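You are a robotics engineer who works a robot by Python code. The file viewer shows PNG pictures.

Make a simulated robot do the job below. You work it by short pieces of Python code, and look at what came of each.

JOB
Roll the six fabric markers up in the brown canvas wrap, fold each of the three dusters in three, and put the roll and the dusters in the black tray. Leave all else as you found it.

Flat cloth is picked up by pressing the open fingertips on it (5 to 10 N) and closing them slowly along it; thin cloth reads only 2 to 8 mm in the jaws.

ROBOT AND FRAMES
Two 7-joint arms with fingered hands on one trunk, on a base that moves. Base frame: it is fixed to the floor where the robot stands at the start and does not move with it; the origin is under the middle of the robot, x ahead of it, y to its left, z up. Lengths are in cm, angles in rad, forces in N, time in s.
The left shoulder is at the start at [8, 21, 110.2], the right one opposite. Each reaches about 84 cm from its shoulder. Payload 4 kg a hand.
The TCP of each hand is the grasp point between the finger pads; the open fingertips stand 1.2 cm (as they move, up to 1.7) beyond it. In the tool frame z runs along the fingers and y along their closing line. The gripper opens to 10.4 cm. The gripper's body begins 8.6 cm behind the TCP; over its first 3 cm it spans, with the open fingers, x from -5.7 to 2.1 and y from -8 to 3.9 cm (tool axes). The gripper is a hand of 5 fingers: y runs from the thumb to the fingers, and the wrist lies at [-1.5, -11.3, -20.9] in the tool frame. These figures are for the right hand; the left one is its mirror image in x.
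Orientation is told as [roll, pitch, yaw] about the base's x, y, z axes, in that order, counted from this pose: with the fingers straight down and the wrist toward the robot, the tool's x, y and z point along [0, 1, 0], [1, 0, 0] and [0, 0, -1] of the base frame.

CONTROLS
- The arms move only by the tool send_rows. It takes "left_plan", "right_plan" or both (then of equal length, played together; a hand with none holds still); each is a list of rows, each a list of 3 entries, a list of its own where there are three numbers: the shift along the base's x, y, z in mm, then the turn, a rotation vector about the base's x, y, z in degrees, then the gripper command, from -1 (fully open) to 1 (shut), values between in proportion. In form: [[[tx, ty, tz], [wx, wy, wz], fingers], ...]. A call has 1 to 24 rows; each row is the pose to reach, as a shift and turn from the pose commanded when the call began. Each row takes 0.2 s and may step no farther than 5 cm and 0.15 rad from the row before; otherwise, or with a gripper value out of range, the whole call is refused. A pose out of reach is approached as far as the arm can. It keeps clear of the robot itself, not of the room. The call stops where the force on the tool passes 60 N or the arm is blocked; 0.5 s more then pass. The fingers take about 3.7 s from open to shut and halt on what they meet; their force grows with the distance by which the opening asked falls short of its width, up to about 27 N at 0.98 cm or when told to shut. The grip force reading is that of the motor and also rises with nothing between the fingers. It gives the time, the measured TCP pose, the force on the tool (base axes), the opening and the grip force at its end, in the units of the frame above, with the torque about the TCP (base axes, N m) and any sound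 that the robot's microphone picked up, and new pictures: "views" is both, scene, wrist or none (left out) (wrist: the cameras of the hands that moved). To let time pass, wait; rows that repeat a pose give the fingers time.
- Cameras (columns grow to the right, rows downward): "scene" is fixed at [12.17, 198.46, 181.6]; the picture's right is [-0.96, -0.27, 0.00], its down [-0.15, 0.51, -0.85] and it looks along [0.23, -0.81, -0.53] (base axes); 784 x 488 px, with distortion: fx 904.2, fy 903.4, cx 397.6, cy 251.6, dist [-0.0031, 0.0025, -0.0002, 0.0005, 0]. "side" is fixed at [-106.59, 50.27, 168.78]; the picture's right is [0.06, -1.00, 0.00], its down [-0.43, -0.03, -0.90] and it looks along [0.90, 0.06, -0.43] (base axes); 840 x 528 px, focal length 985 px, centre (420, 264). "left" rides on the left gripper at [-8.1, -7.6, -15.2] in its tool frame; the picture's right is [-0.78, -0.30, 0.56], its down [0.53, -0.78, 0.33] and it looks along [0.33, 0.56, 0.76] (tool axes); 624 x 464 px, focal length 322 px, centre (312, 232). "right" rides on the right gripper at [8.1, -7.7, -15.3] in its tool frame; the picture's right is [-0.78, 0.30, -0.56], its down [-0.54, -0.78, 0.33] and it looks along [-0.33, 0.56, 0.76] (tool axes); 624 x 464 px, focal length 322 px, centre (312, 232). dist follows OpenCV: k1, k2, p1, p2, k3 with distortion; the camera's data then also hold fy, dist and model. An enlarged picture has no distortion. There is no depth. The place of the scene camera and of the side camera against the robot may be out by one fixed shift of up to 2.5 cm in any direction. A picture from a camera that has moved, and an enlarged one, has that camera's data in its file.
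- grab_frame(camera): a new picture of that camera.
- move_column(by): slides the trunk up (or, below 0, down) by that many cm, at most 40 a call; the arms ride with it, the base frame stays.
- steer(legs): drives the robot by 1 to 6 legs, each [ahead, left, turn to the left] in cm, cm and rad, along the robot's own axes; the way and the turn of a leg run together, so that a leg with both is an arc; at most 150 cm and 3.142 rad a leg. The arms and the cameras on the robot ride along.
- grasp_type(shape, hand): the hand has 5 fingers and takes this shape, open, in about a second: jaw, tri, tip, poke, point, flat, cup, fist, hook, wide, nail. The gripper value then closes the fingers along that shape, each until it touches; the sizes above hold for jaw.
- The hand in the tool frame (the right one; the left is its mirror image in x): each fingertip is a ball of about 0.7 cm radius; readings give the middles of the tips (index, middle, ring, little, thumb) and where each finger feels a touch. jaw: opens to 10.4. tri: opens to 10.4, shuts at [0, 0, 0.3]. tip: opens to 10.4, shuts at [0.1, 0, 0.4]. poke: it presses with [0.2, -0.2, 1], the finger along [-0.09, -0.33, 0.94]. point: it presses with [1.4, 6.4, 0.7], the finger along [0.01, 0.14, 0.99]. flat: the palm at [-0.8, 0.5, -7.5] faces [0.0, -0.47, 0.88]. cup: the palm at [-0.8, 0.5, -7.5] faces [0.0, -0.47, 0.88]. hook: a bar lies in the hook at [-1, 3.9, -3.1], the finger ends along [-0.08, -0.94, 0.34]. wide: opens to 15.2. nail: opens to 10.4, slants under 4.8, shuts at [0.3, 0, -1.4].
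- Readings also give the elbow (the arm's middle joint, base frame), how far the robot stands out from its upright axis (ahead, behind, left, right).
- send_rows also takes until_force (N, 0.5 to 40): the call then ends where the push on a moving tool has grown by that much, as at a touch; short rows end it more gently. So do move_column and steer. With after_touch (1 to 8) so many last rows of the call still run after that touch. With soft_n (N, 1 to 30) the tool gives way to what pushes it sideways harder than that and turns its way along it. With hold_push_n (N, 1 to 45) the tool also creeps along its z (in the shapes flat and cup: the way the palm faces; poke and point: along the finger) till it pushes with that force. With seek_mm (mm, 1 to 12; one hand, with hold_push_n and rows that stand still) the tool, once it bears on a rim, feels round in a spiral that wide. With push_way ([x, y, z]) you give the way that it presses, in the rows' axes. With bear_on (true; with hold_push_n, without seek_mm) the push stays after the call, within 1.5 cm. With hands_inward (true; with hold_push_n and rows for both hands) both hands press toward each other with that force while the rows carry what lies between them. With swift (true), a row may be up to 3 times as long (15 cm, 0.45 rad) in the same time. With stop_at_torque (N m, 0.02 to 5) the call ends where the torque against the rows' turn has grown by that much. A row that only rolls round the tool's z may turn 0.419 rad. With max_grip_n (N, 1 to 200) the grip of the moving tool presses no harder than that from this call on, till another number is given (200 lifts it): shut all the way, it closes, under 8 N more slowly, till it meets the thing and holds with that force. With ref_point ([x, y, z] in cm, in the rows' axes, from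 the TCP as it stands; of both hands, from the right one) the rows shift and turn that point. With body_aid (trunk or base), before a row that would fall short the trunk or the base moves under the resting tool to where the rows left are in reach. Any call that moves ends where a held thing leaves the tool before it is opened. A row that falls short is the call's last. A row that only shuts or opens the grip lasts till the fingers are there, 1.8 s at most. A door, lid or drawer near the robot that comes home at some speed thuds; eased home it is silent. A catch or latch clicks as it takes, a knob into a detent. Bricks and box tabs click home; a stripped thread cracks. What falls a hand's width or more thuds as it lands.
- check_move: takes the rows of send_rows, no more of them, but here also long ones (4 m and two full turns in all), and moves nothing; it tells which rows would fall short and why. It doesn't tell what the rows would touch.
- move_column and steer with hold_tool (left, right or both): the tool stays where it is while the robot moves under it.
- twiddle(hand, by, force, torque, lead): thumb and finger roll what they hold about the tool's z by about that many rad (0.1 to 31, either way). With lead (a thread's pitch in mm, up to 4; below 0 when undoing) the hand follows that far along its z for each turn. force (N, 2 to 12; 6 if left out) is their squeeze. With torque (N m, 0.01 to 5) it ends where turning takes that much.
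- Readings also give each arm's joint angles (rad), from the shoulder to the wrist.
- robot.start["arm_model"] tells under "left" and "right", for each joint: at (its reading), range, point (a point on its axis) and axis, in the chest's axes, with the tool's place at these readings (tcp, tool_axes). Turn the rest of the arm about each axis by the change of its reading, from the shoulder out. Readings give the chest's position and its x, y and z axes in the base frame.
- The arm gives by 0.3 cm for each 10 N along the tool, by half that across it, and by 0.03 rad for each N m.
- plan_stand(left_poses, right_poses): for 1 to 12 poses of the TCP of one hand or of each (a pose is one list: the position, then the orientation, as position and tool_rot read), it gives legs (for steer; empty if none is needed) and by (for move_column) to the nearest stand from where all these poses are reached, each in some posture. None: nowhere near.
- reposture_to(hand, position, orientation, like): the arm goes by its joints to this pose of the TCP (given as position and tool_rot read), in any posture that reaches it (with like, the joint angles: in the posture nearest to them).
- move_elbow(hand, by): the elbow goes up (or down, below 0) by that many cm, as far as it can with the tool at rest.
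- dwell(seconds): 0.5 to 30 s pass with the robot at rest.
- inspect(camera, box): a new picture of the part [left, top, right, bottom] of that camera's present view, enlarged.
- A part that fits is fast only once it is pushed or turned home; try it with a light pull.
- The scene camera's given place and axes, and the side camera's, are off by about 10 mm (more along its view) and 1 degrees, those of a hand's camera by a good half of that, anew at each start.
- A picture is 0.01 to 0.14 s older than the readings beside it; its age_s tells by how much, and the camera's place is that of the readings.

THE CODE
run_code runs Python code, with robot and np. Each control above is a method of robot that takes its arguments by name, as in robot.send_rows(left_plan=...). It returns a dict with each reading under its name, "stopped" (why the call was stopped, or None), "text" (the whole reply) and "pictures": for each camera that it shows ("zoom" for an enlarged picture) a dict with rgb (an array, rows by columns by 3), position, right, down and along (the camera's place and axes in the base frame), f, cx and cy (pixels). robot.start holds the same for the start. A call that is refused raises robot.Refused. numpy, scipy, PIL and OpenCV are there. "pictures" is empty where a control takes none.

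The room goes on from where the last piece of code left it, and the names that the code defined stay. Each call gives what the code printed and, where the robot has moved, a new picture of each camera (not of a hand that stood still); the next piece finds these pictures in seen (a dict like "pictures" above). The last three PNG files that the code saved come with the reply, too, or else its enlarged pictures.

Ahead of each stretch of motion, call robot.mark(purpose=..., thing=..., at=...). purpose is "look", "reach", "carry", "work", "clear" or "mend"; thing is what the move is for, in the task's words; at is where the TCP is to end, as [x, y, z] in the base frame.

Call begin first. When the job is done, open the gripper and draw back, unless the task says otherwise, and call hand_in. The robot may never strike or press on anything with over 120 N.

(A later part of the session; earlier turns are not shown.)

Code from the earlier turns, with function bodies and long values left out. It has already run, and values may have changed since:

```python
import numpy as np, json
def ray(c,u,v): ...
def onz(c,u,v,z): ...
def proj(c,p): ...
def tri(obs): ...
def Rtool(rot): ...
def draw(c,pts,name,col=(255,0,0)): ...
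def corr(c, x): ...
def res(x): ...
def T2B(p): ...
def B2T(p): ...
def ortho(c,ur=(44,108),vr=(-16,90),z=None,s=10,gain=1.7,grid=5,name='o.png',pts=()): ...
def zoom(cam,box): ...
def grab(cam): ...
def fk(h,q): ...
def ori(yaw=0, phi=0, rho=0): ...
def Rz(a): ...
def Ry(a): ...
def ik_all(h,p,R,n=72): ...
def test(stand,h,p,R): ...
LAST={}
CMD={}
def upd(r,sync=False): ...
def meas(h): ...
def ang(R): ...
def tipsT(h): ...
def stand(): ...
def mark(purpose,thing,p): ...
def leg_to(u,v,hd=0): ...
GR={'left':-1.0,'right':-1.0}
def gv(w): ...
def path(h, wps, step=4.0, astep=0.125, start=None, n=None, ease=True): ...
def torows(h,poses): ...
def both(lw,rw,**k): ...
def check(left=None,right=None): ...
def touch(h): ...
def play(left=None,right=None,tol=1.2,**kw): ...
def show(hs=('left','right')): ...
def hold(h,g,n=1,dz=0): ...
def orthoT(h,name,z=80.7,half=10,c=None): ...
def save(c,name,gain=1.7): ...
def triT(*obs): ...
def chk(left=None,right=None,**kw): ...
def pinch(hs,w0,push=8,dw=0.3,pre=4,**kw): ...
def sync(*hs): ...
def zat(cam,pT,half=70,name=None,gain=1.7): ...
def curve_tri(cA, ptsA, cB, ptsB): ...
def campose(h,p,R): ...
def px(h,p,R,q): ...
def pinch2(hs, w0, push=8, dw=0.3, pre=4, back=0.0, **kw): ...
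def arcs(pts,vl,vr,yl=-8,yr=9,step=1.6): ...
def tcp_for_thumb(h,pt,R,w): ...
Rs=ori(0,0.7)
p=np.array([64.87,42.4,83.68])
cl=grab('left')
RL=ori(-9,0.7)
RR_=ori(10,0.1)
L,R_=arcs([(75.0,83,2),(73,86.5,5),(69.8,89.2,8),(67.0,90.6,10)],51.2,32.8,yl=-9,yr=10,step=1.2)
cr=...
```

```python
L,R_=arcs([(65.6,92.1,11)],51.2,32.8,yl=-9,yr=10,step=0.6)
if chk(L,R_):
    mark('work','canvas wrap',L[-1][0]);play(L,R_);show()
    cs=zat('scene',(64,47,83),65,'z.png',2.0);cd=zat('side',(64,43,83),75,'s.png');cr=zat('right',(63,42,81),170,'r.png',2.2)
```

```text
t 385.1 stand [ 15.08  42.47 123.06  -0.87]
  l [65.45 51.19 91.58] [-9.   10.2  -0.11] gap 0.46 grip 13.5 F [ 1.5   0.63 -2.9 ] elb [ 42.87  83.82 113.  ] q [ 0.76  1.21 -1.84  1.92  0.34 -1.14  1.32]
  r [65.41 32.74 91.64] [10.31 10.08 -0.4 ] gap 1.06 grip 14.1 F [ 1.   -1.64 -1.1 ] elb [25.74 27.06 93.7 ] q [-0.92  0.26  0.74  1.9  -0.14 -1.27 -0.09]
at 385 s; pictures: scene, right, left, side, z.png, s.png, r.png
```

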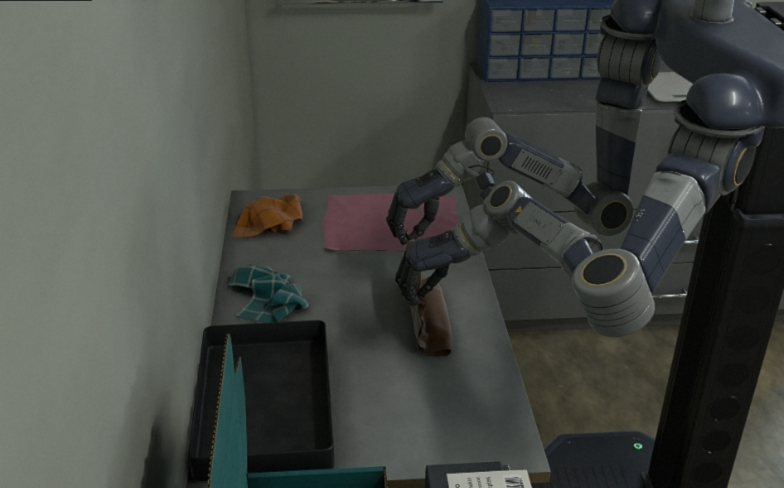

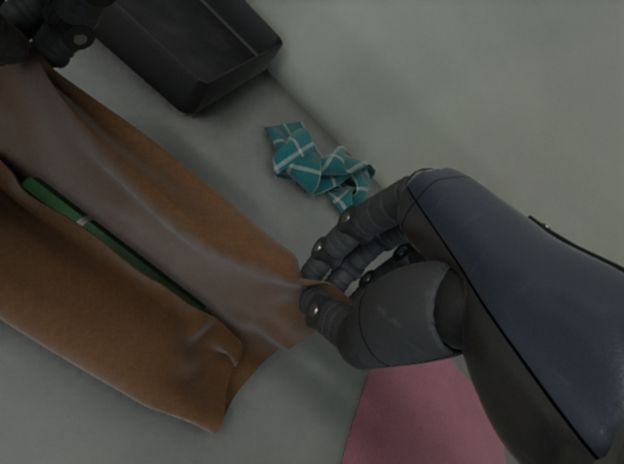

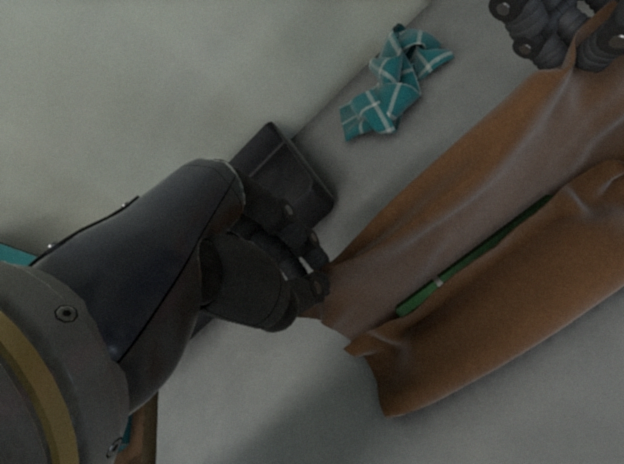

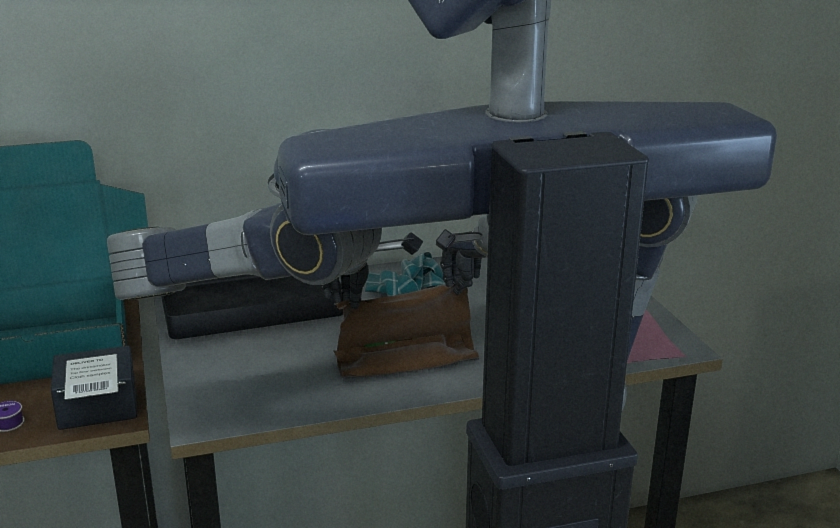

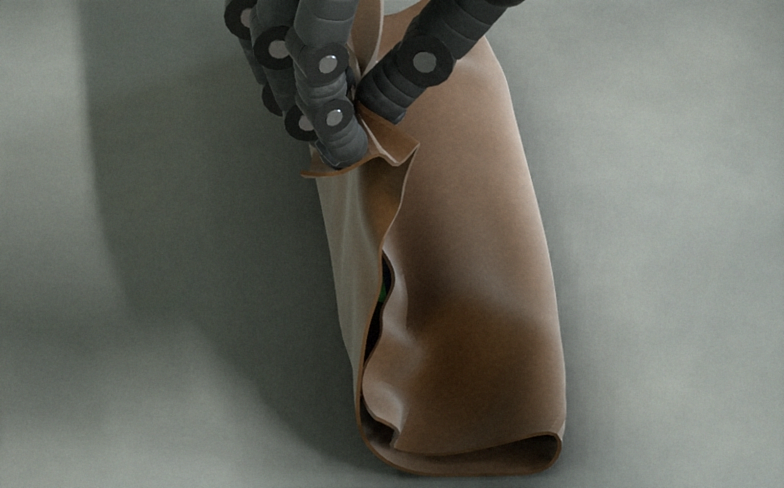

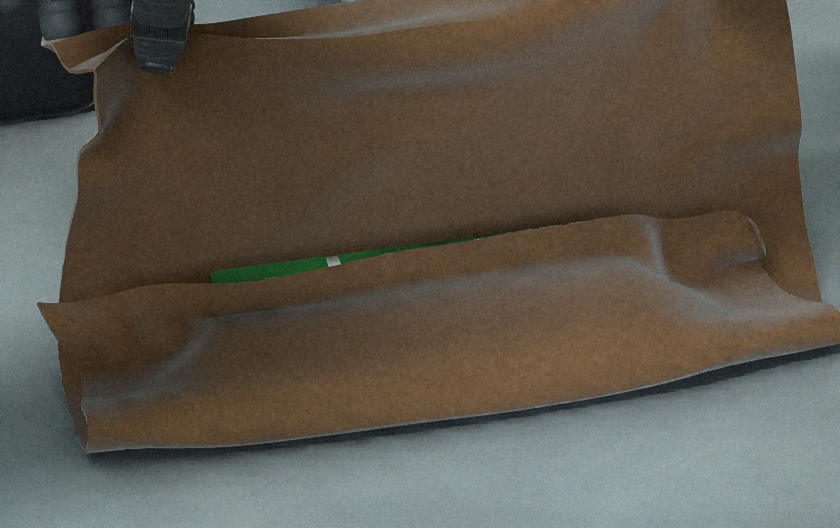

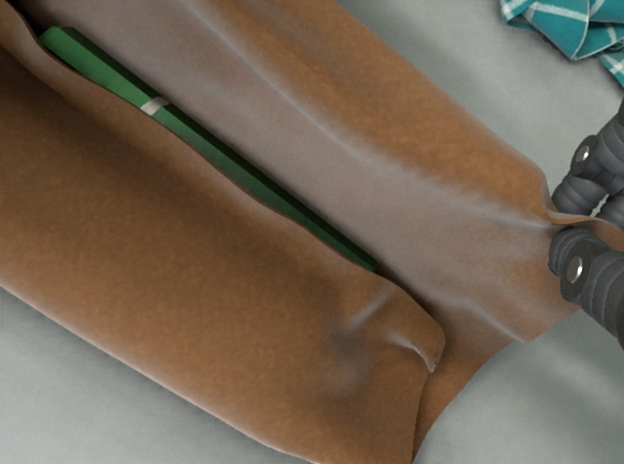

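```python
L,R_=arcs([(65.3,90.9,11),(63.2,90.2,13),(60.3,88.2,16),(58.3,85.3,19),(57.3,82.6,20)],51.2,32.8,yl=-9,yr=10,step=1.1)
if chk(L,R_):
    mark('work','canvas wrap',L[-1][0]);play(L,R_);show()
    cs=zat('scene',(62,47,82),65,'z.png',2.0);cd=zat('side',(62,43,83),75,'s.png');cr=zat('right',(61,42,81),170,'r.png',2.2)
```

```text
t 388.4 stand [ 15.08  42.47 122.99  -0.87]
  l [57.14 51.21 82.1 ] [-8.89 19.42 -0.11] gap 0.46 grip 14.3 F [0.31 0.85 0.1 ] elb [ 36.43  84.23 105.9 ] q [ 0.98  0.92 -2.36  1.94 -0.43 -1.14  1.68]
  r [57.11 32.74 82.12] [10.19 19.42 -0.4 ] gap 1.03 grip 13.6 F [ 0.56 -0.52  0.2 ] elb [15.7  10.48 95.8 ] q [-1.06 -0.38  0.46  1.93 -0.41 -0.73  0.7 ]
at 389 s; pictures: scene, right, left, side, z.png, s.png, r.png
```

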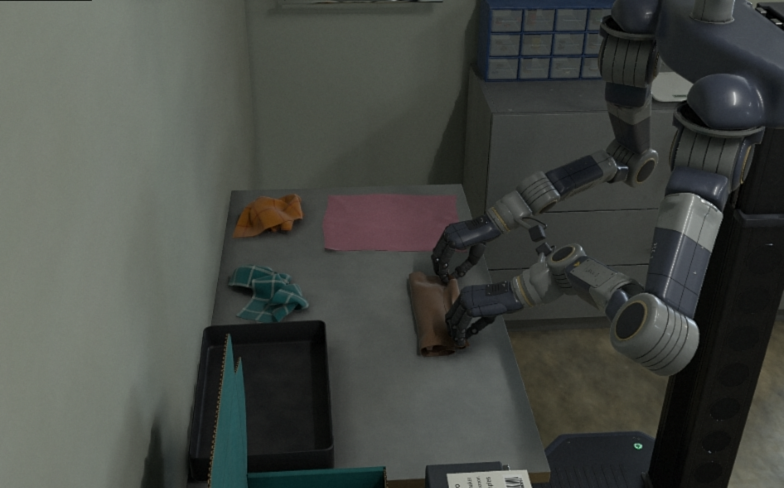

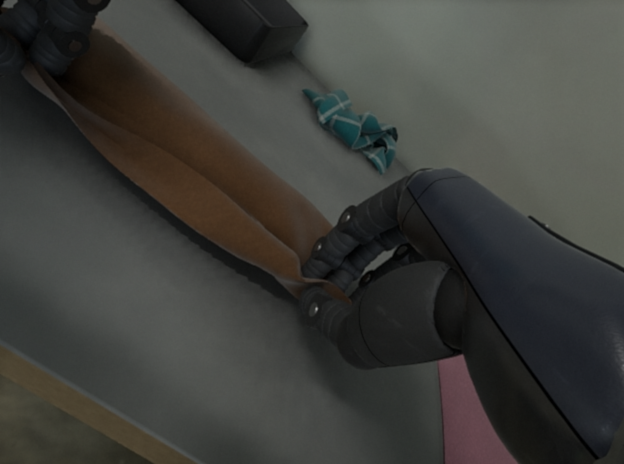

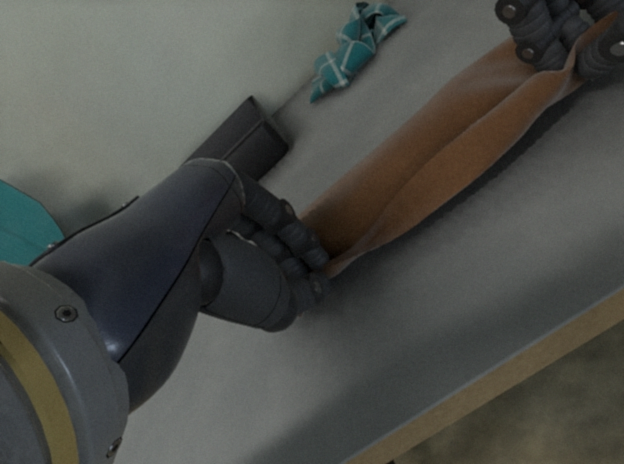

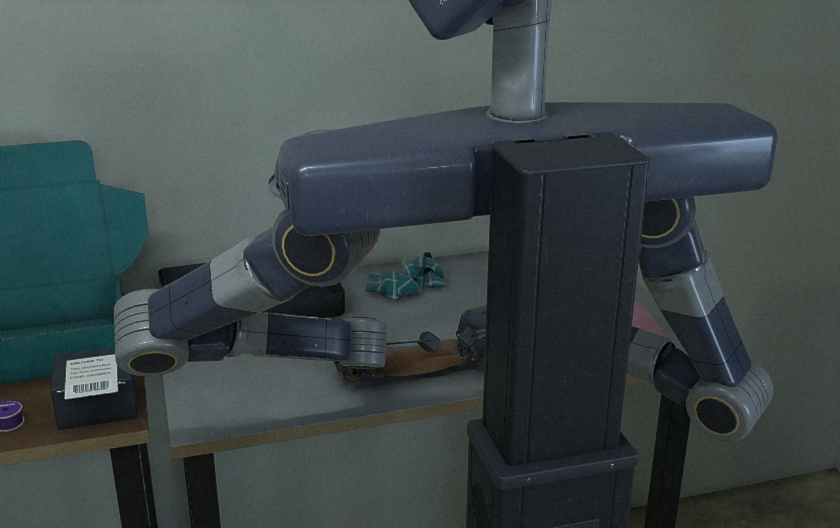

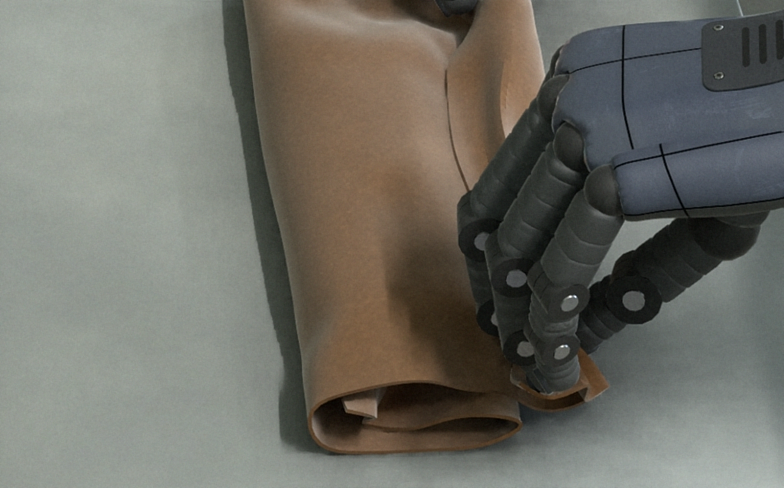

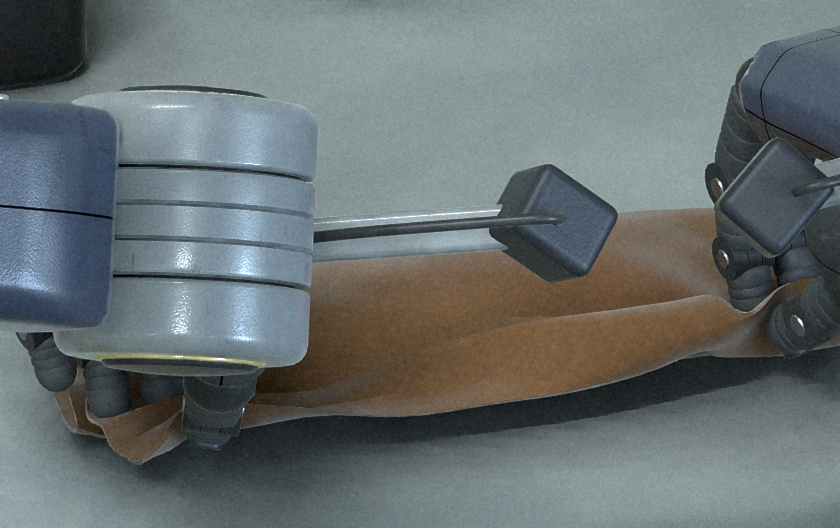

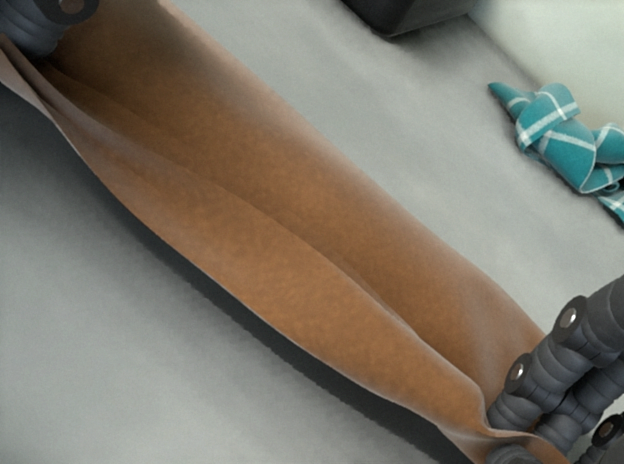

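```python
sync()
pl,Rl=CMD['left'];pr,Rr=CMD['right']
L=[];R_=[]
for w,du,dz in [(1.3,-0.3,0),(2.2,-0.7,0.2),(3.0,-1.0,0.9)]:
    L.append((pl+[du,0,dz],Rl,gv(w)));R_.append((pr+[du,0,dz],Rr,gv(w)))
RL=ori(-9,0);RR_=ori(10,0)
L+=path('left',[((56.0,51.6,85.0),ori(-9,12),gv(4)),((58.5,52.0,85.2),RL,gv(5)),((58.5,52.0,83.2),RL,gv(5))],start=L[-1],n=7)
R_+=path('right',[((56.0,32.8,85.0),ori(10,12),gv(4)),((58.7,33.0,85.2),RR_,gv(5)),((58.7,33.0,83.2),RR_,gv(5))],start=R_[-1],n=7)
L+=path('left',[((56.8,52,82.3),RL,None),((54.8,52,81.85),RL,None),((50.3,52,81.85),RL,None)],start=L[-1],n=11)
R_+=path('right',[((56.9,33,82.3),RR_,None),((54.8,33,81.85),RR_,None),((50.3,33,81.85),RR_,None)],start=R_[-1],n=11)
if chk(L,R_):
    mark('work','canvas wrap',L[-1][0]);play(L,R_);show()
    cs=zat('scene',(60,44,82),75,'z.png',2.0);cl=zat('left',(59,43,81),200,'l.png',2.2);cr=zat('right',(59,42,81),200,'r.png',2.2)
```

```text
t 393.7 stand [ 15.08  42.47 123.03  -0.87]
  l [50.29 52.01 81.87] [-9.12  0.11 -0.11] gap 4.92 grip 0.1 F [ 1.75  1.6  -0.8 ] elb [ 37.11  84.94 107.4 ] q [ 0.97  0.98 -2.29  2.09  0.02 -1.24  1.48]
  r [50.36 33.06 81.84] [10.19  0.11  0.29] gap 4.85 grip 0.2 F [ 1.48 -0.32 -0.7 ] elb [17.04 10.64 95.5 ] q [-1.16 -0.35  0.51  2.06 -0.15 -1.18  0.55]
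at 394 s; pictures: scene, right, left, side, z.png, l.png, r.png
```

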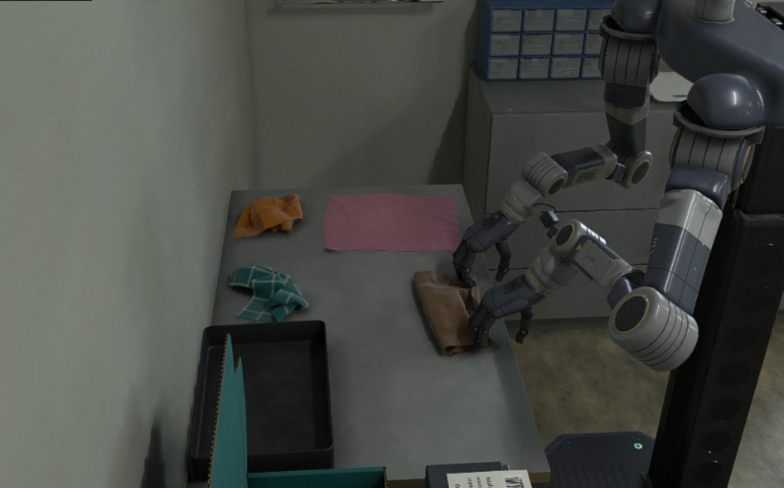

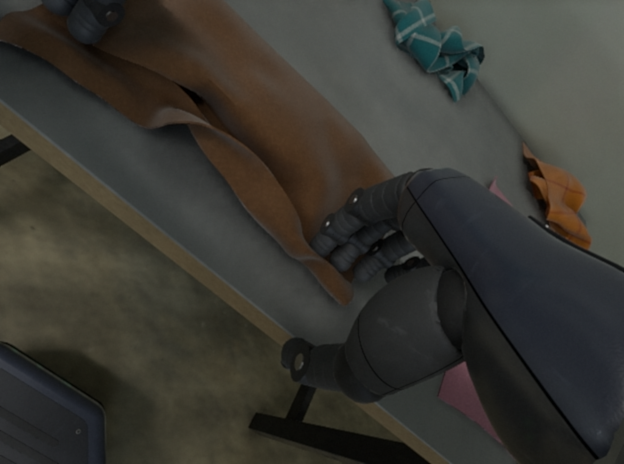

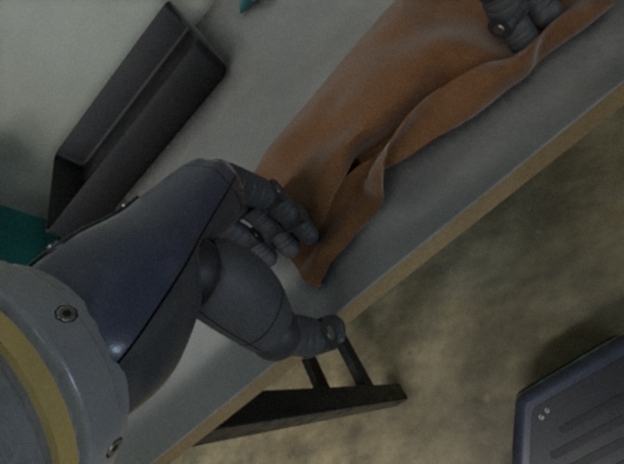

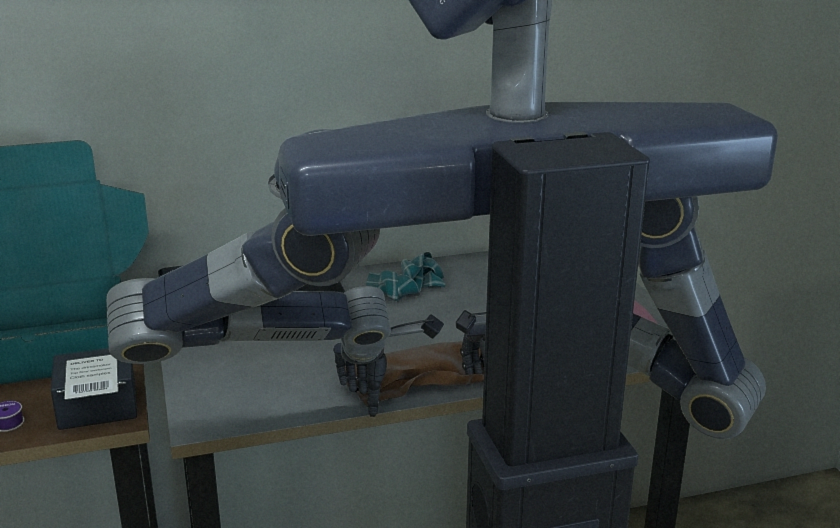

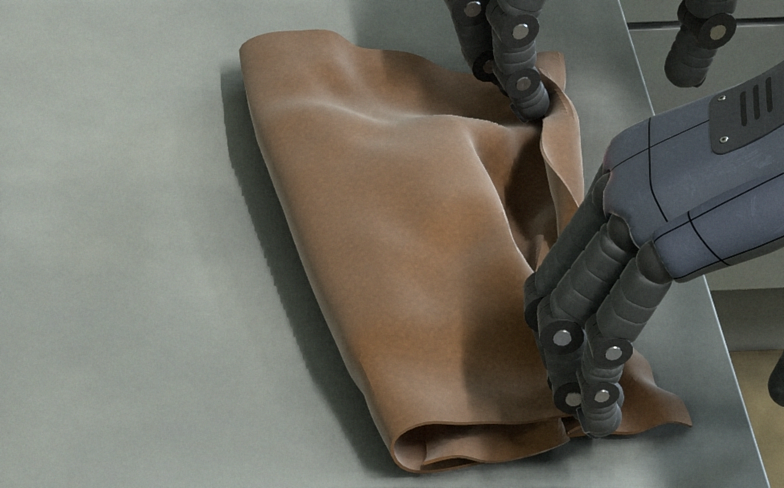

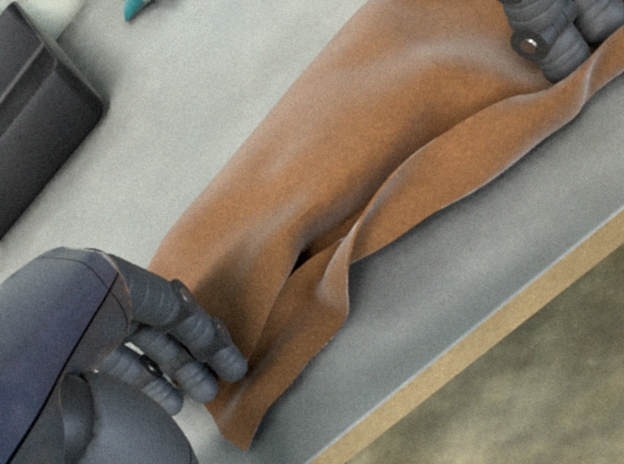

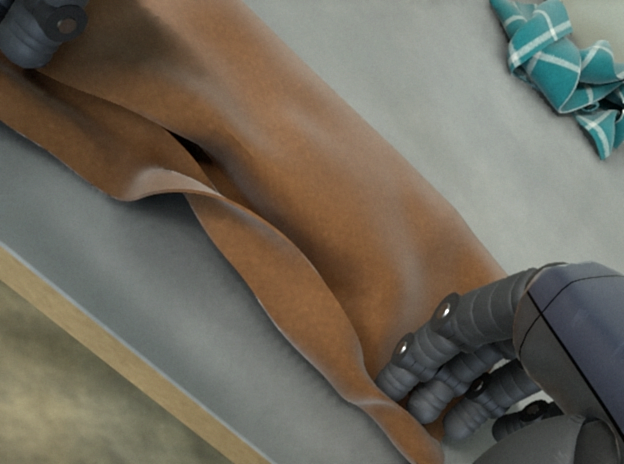

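```python
sync()
pl,Rl=CMD['left'];pr,Rr=CMD['right']
L=path('left',[(pl+[0.3,0.3,2.5],Rl,None),((56,58,87),ori(-9,2),gv(6.5))],n=14)
R_=path('right',[(pr+[-0.8,2.0,0],Rr,None),(pr+[-1.6,5.5,0],Rr,None),(pr+[-3.2,7.0,0.1],Rr,None),(pr+[-3.4,6.5,2.5],Rr,None)],n=14)
if chk(L,R_):
    mark('work','canvas wrap',R_[-1][0]);play(L,R_);show()
    cs=zat('scene',(58,44,82),75,'z.png',2.0);cl=grab('left');cr=grab('right')
    ortho(cl,ur=(46,70),vr=(28,60),z=80.8,s=26,grid=2,gain=2.2,name='l.png');
    ortho(cr,ur=(46,70),vr=(28,60),z=80.8,s=26,grid=2,gain=2.2,name='r.png');
```

```text
t 396.9 stand [ 15.08  42.47 123.11  -0.87]
  l [55.98 58.   86.99] [-9.06  1.78  0.29] gap 6.44 grip 0.1 F [ 0.38 -0.14 -0.4 ] elb [ 35.48  89.25 114.2 ] q [ 1.09  1.23 -2.13  2.12  0.29 -1.06  1.32]
  r [46.93 39.58 84.39] [10.19 -0.    0.29] gap 4.85 grip 0.1 F [ 1.59  0.28 -1.7 ] elb [19.32 13.43 94.3 ] q [-1.23 -0.23  0.31  2.1  -0.36 -1.39  0.73]
at 397 s; pictures: scene, right, left, side, z.png, l.png, r.png
```

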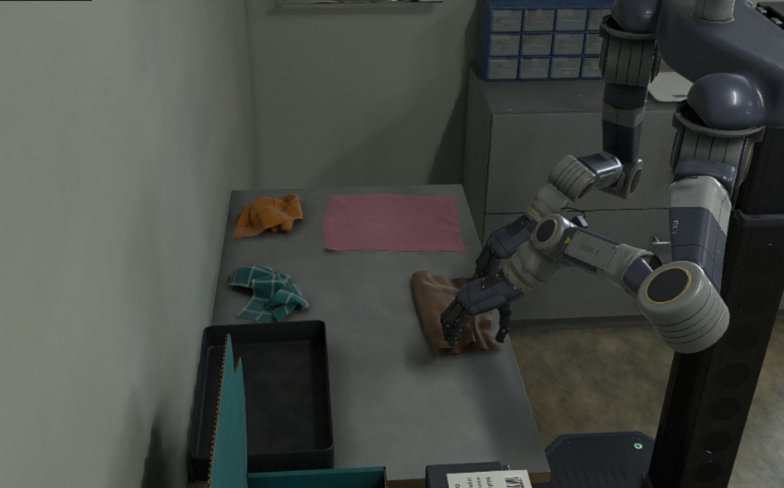

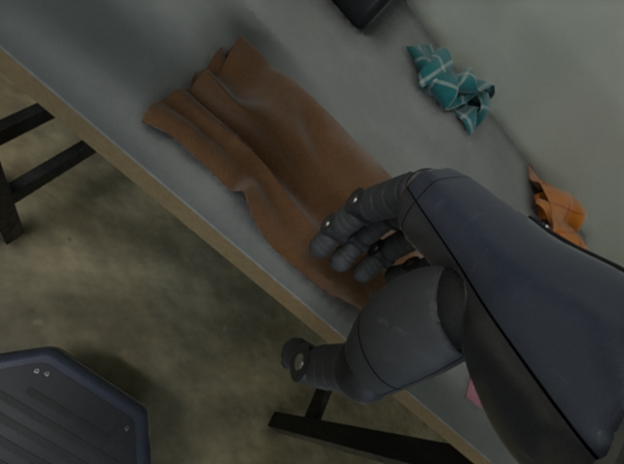

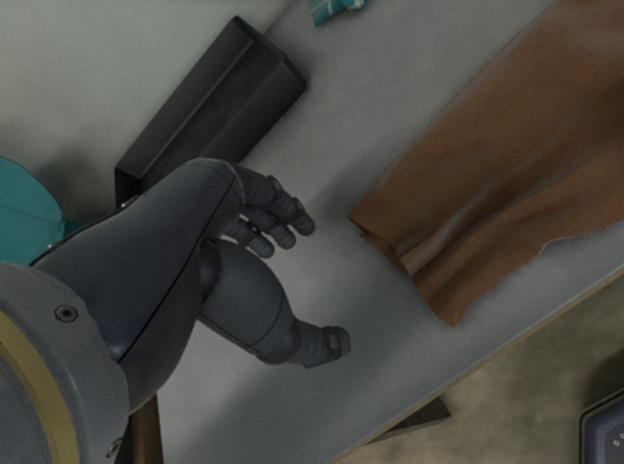

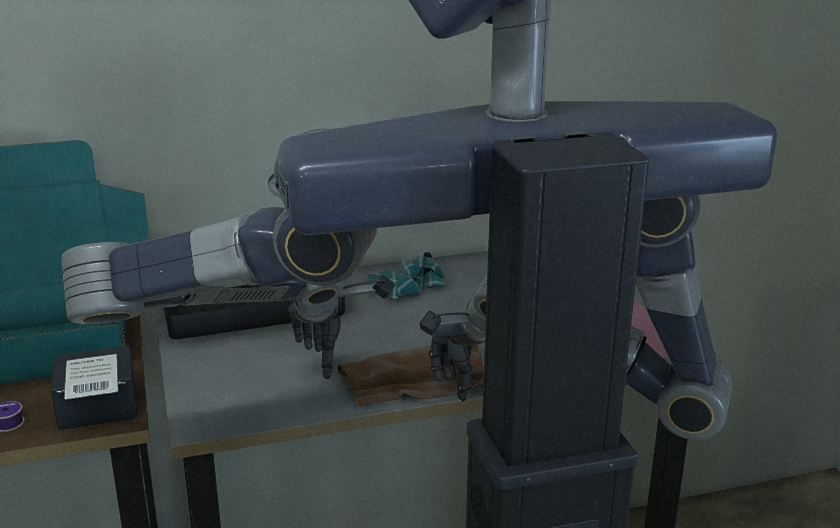

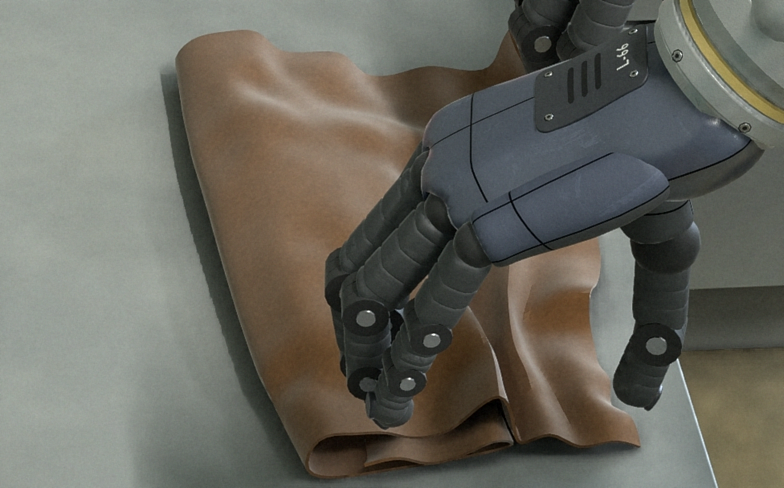

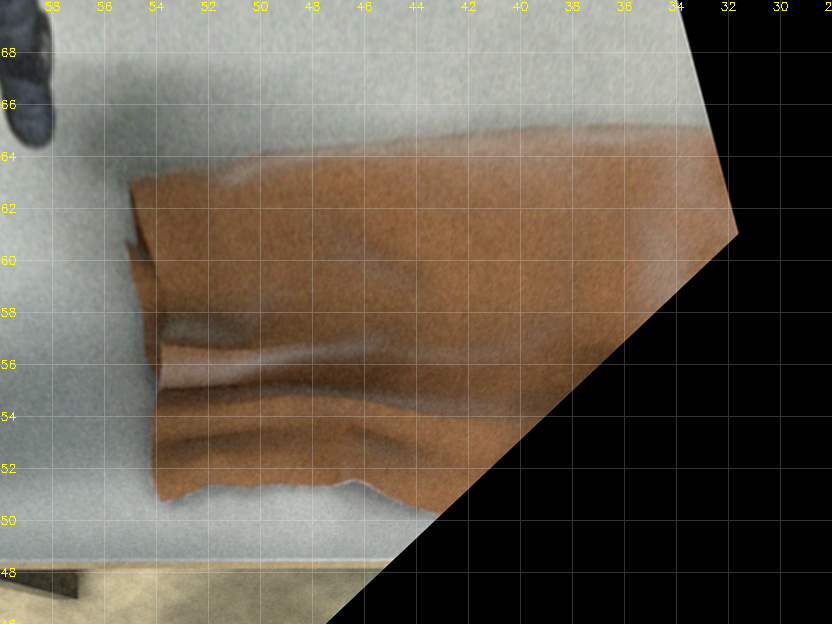

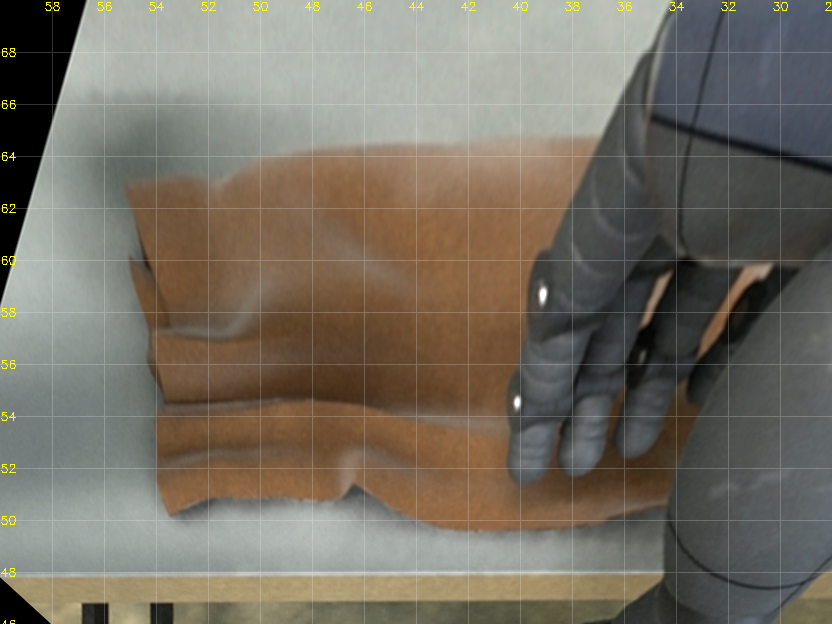

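```python
RL=ori(-6,0.7);RR_=ori(8,0.1)
L,R_=both([((58,55.5,86.5),RL,gv(8)),((59.1,53.0,85.3),RL,gv(8.8))],[((52,36,87),RR_,gv(7)),((61,32.8,86.0),RR_,gv(9.2))],step=2.5)
if chk(L,R_):
    mark('reach','roll',L[-1][0]);play(L,R_);show()
    cs=zat('scene',(58,44,82),75,'z.png',2.0);cl=grab('left');cr=grab('right')
    ortho(cl,ur=(46,70),vr=(28,60),z=80.8,s=26,grid=2,gain=2.2,name='l.png',pts=tipsT('left')[[0,1,4]]);
    ortho(cr,ur=(46,70),vr=(26,58),z=80.8,s=26,grid=2,gain=2.2,name='r.png',pts=tipsT('right')[[0,1,4]]);
```

```text
t 399.0 stand [ 15.08  42.47 123.07  -0.87]
  l [59.07 53.   85.29] [-5.96  0.8   0.11] gap 8.86 grip 0.1 F [ 1.15  1.71 -0.6 ] elb [ 40.77  84.47 110.9 ] q [ 0.84  1.12 -2.01  1.95  0.32 -1.18  1.38]
  r [60.96 32.75 85.98] [ 8.13 -0.29 -0.11] gap 9.32 grip 0.1 F [-1.28 -0.6  -1.1 ] elb [23.62 24.42 93.2 ] q [-0.97  0.15  0.72  1.87 -0.15 -1.34  0.06]
at 399 s; pictures: scene, right, left, side, z.png, l.png, r.png
```

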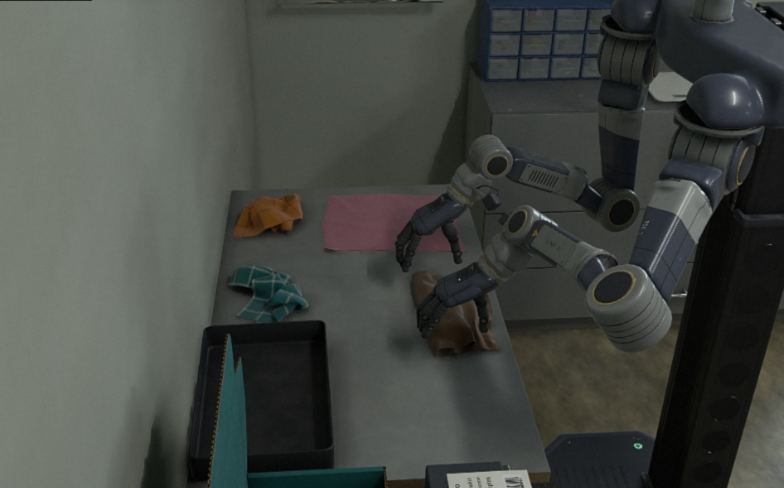

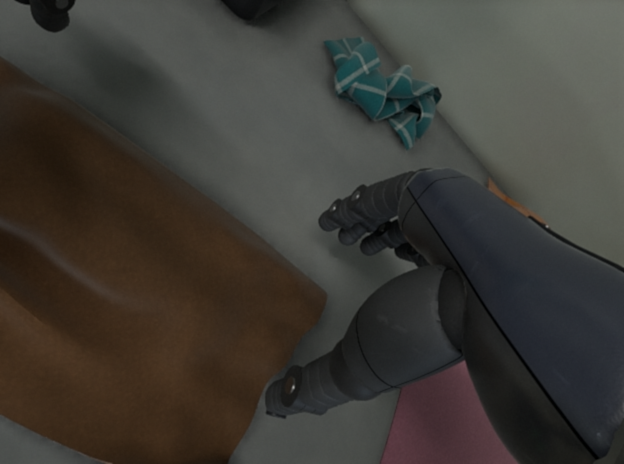

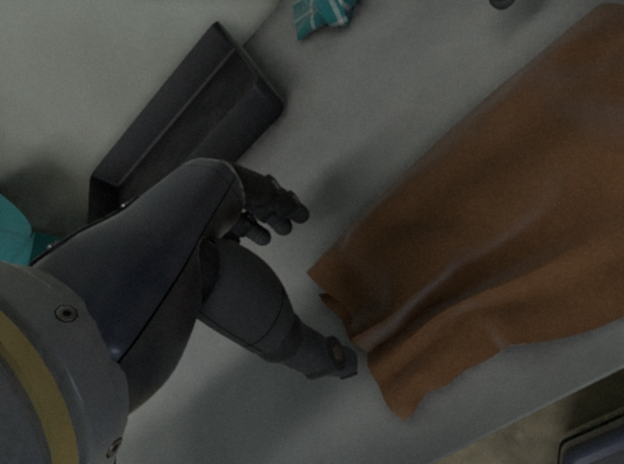

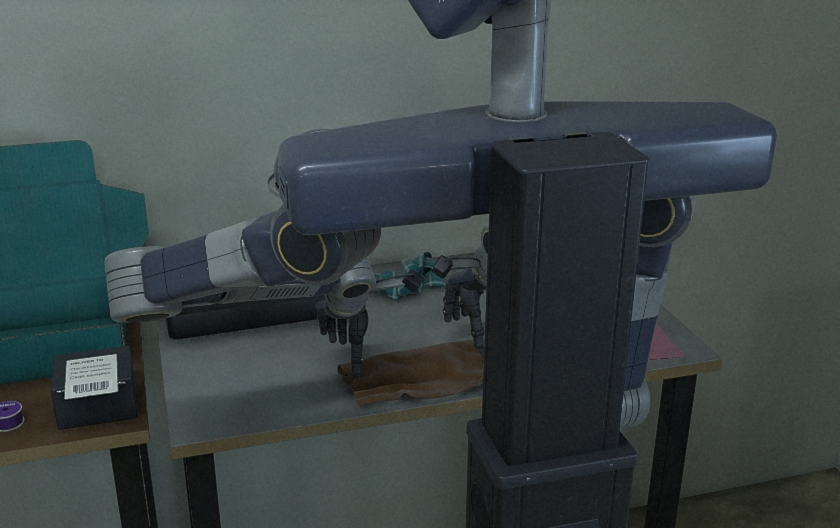

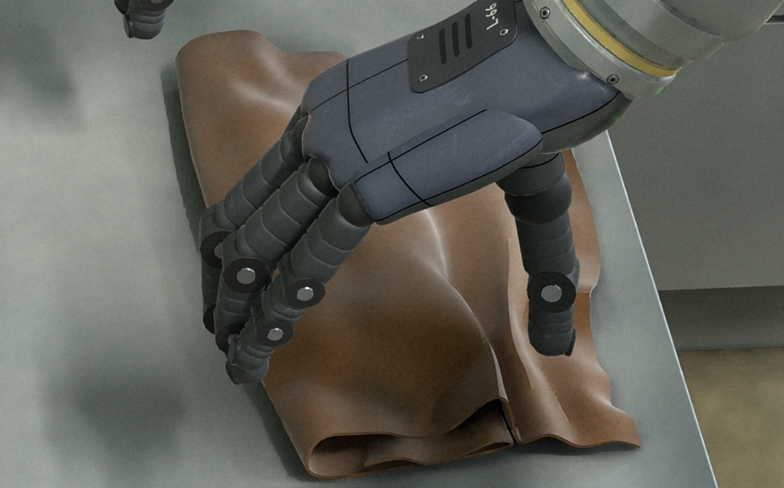

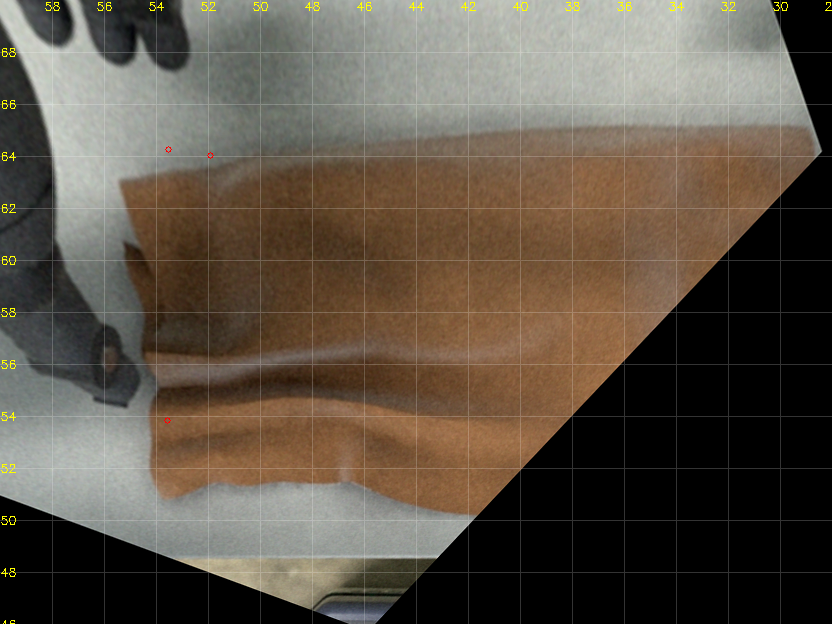

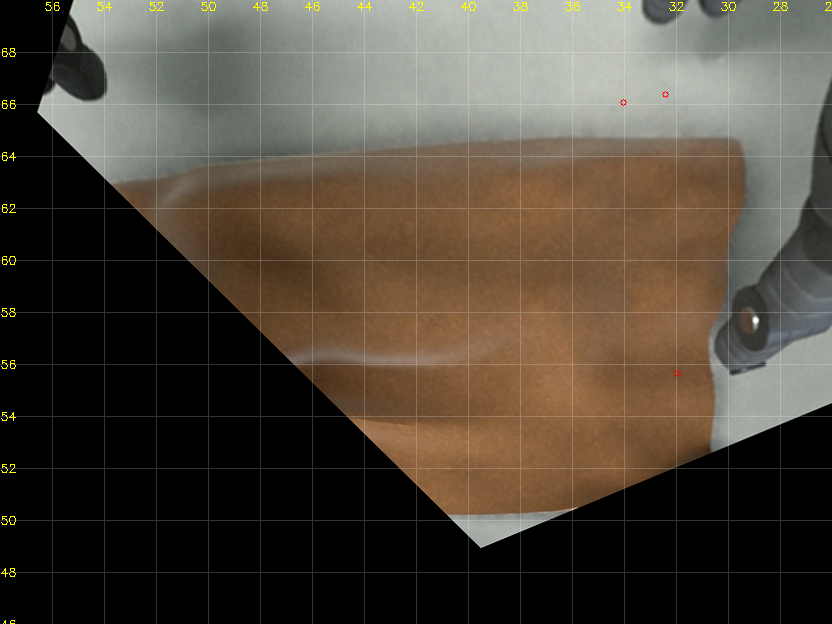

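```python
sync()
RL=ori(4,0.7);RR_=ori(3,0.1)
pl=np.array([59.1,53.0,81.45]);pr=np.array([60.7,32.6,81.45])
L,R_=both([(pl+[0,0,2],RL,gv(8.9)),(pl,RL,gv(8.9))],[(pr+[0,0,2],RR_,gv(9.0)),(pr,RR_,gv(9.0))],step=1.3)
ws=np.linspace(8.9,3.0,13)[1:]
for i,w in enumerate(ws):
    f=(i+1)/len(ws)
    L.append((pl+[0,-0.2*f,0],RL,gv(w)));R_.append((pr+[0,0.2*f,0],RR_,gv(w)))
if chk(L,R_):
    mark('reach','roll',pl);play(L,R_,max_grip_n=16);show()
    cs=zat('scene',(59,45,82),75,'z.png',2.0);cl=zat('left',(60,44,81),200,'l.png',2.2);cr=zat('right',(60,41,81),200,'r.png',2.2)
```

```text
t 407.3 stand [ 15.08  42.47 123.05  -0.87]
  l [59.12 52.83 81.42] [ 3.89  0.52 -0.11] gap 2.76 grip 2.6 F [-1.04  1.23 -0.1 ] elb [ 40.52  82.33 107.4 ] q [ 0.79  0.99 -2.03  1.84  0.2  -1.27  1.54]
  r [60.76 32.74 81.48] [ 2.74  0.29 -0.29] gap 2.48 grip 2.0 F [ 1.13 -0.41  1.1 ] elb [22.01 22.03 93.  ] q [-1.02  0.06  0.68  1.77 -0.22 -1.19  0.27]
at 408 s; pictures: scene, right, left, side, z.png, l.png, r.png
```

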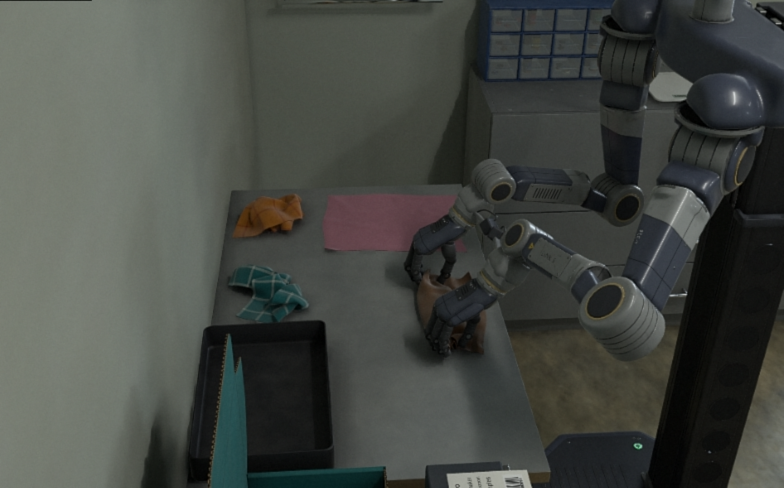

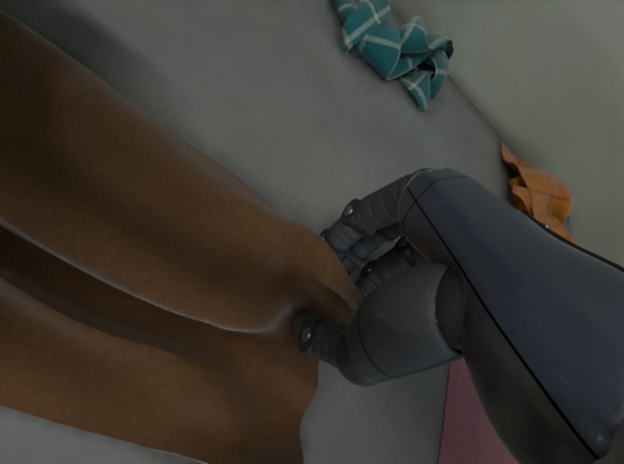

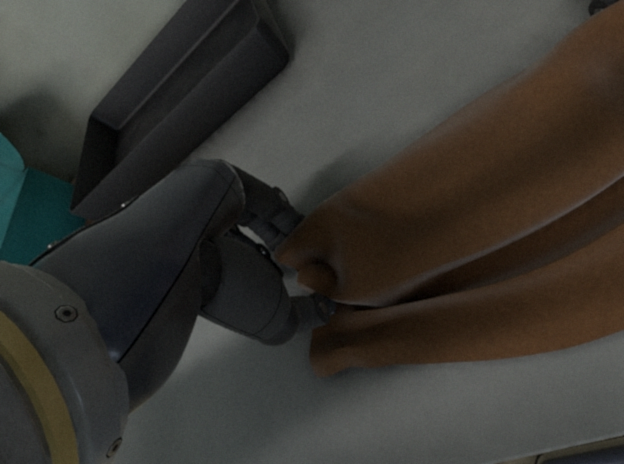

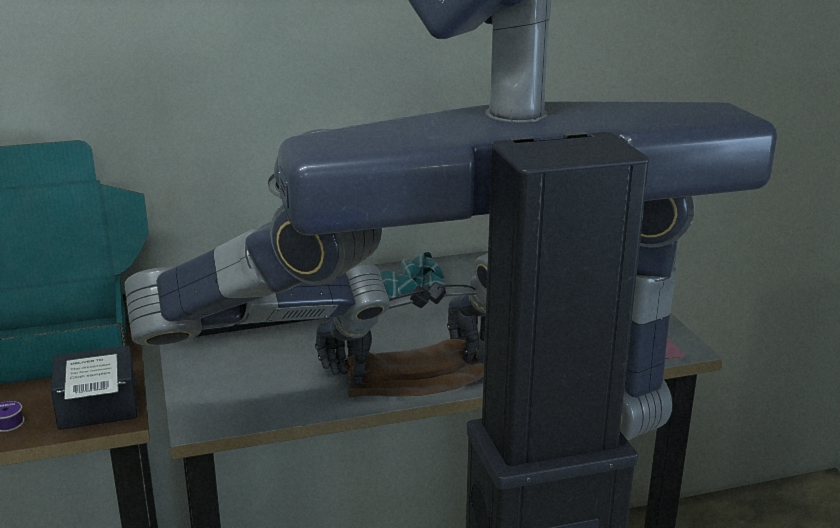

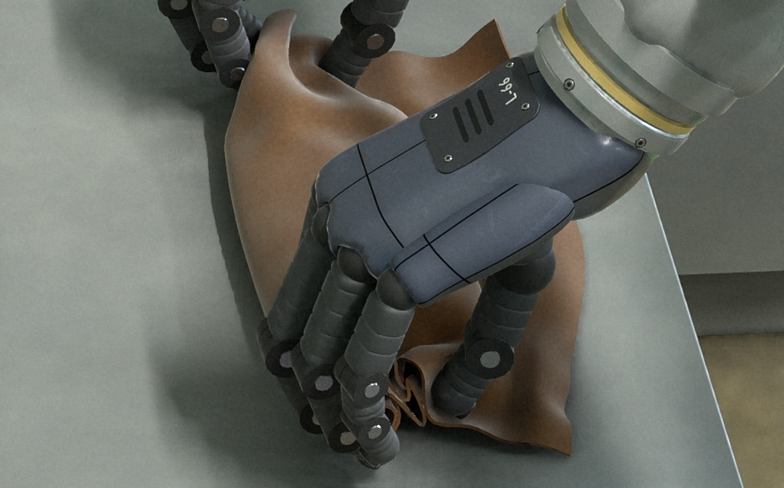

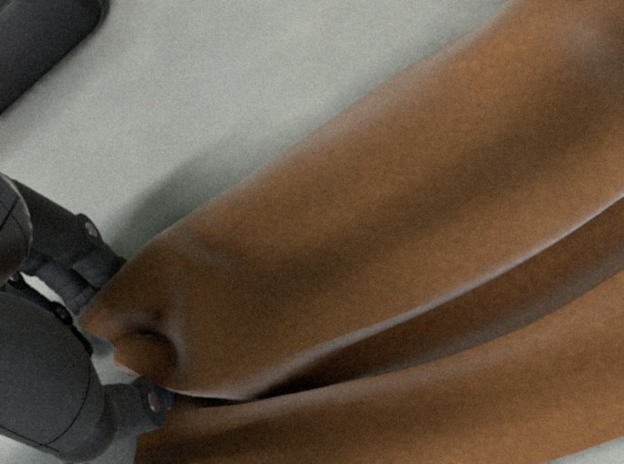

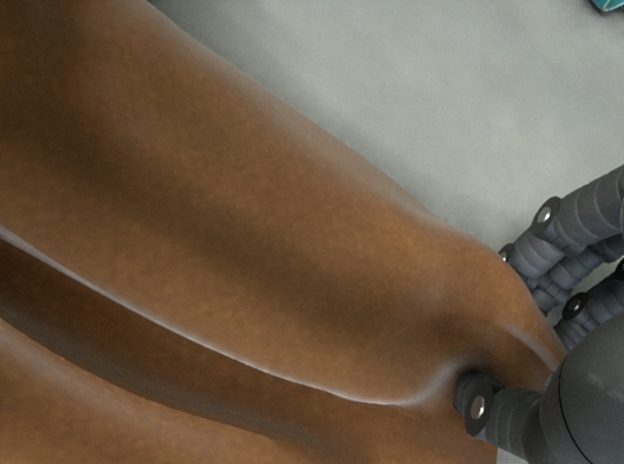

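```python
pl,Rl=CMD['left'];pr,Rr=CMD['right']
L=[];R_=[]
for w in (2.4,1.9,1.4,0.8,0):
    L.append((pl,Rl,gv(w)));R_.append((pr,Rr,gv(w)))
play(L,R_,max_grip_n=10);show()
RL=ori(-6,3);RR_=ori(8,3)
L,R_=both([(pl+[0.1,-0.1,1.5],Rl,1),((60.3,52.2,87.5),RL,1)],[(pr+[0,0.1,1.5],Rr,1),((60.9,33.3,87.5),RR_,1)],step=0.7)
if min(LAST['left_finger_gap'],LAST['right_finger_gap'])>0.8 and chk(L,R_):
    mark('carry','roll',L[-1][0]);play(L,R_);show()
cs=zat('scene',(60,44,84),80,'z.png',2.0);cl=zat('left',(60,44,83),220,'l.png',2.2);cd=zat('side',(60,44,84),75,'s.png')
```

```text
> ['left_mean force: [-1.37, 0.78, 0.15]', 'right_mean force: [1.0, -0.3, 1.48]']
t 409.4 stand [ 15.08  42.47 123.06  -0.87]
  l [59.11 52.83 81.47] [ 3.89  0.57 -0.11] gap 1.54 grip 10.2 F [-1.14  1.26  1.2 ] elb [ 40.52  82.33 107.4 ] q [ 0.79  0.99 -2.03  1.85  0.2  -1.27  1.54]
  r [60.75 32.82 81.6 ] [ 2.74  0.29 -0.29] gap 1.43 grip 10.2 F [ 0.94 -0.34  2.4 ] elb [22.04 22.12 93.  ] q [-1.02  0.06  0.68  1.78 -0.22 -1.2   0.27]
t 411.8 stand [ 15.08  42.47 123.08  -0.87]
  l [60.26 52.18 87.48] [-6.08  2.69 -0.11] gap 0.9 grip 9.7 F [-0.21  0.61 -2.6 ] elb [ 41.52  84.2  111.3 ] q [ 0.81  1.14 -1.95  1.97  0.34 -1.21  1.37]
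  r [60.92 33.3  87.5 ] [ 7.73  3.21 -0.17] gap 1.2 grip 9.8 F [ 1.74 -1.37 -0.3 ] elb [23.12 23.64 93.1 ] q [-0.98  0.12  0.68  1.92 -0.17 -1.32  0.11]
at 412 s; pictures: scene, right, left, side, z.png, l.png, s.png
```

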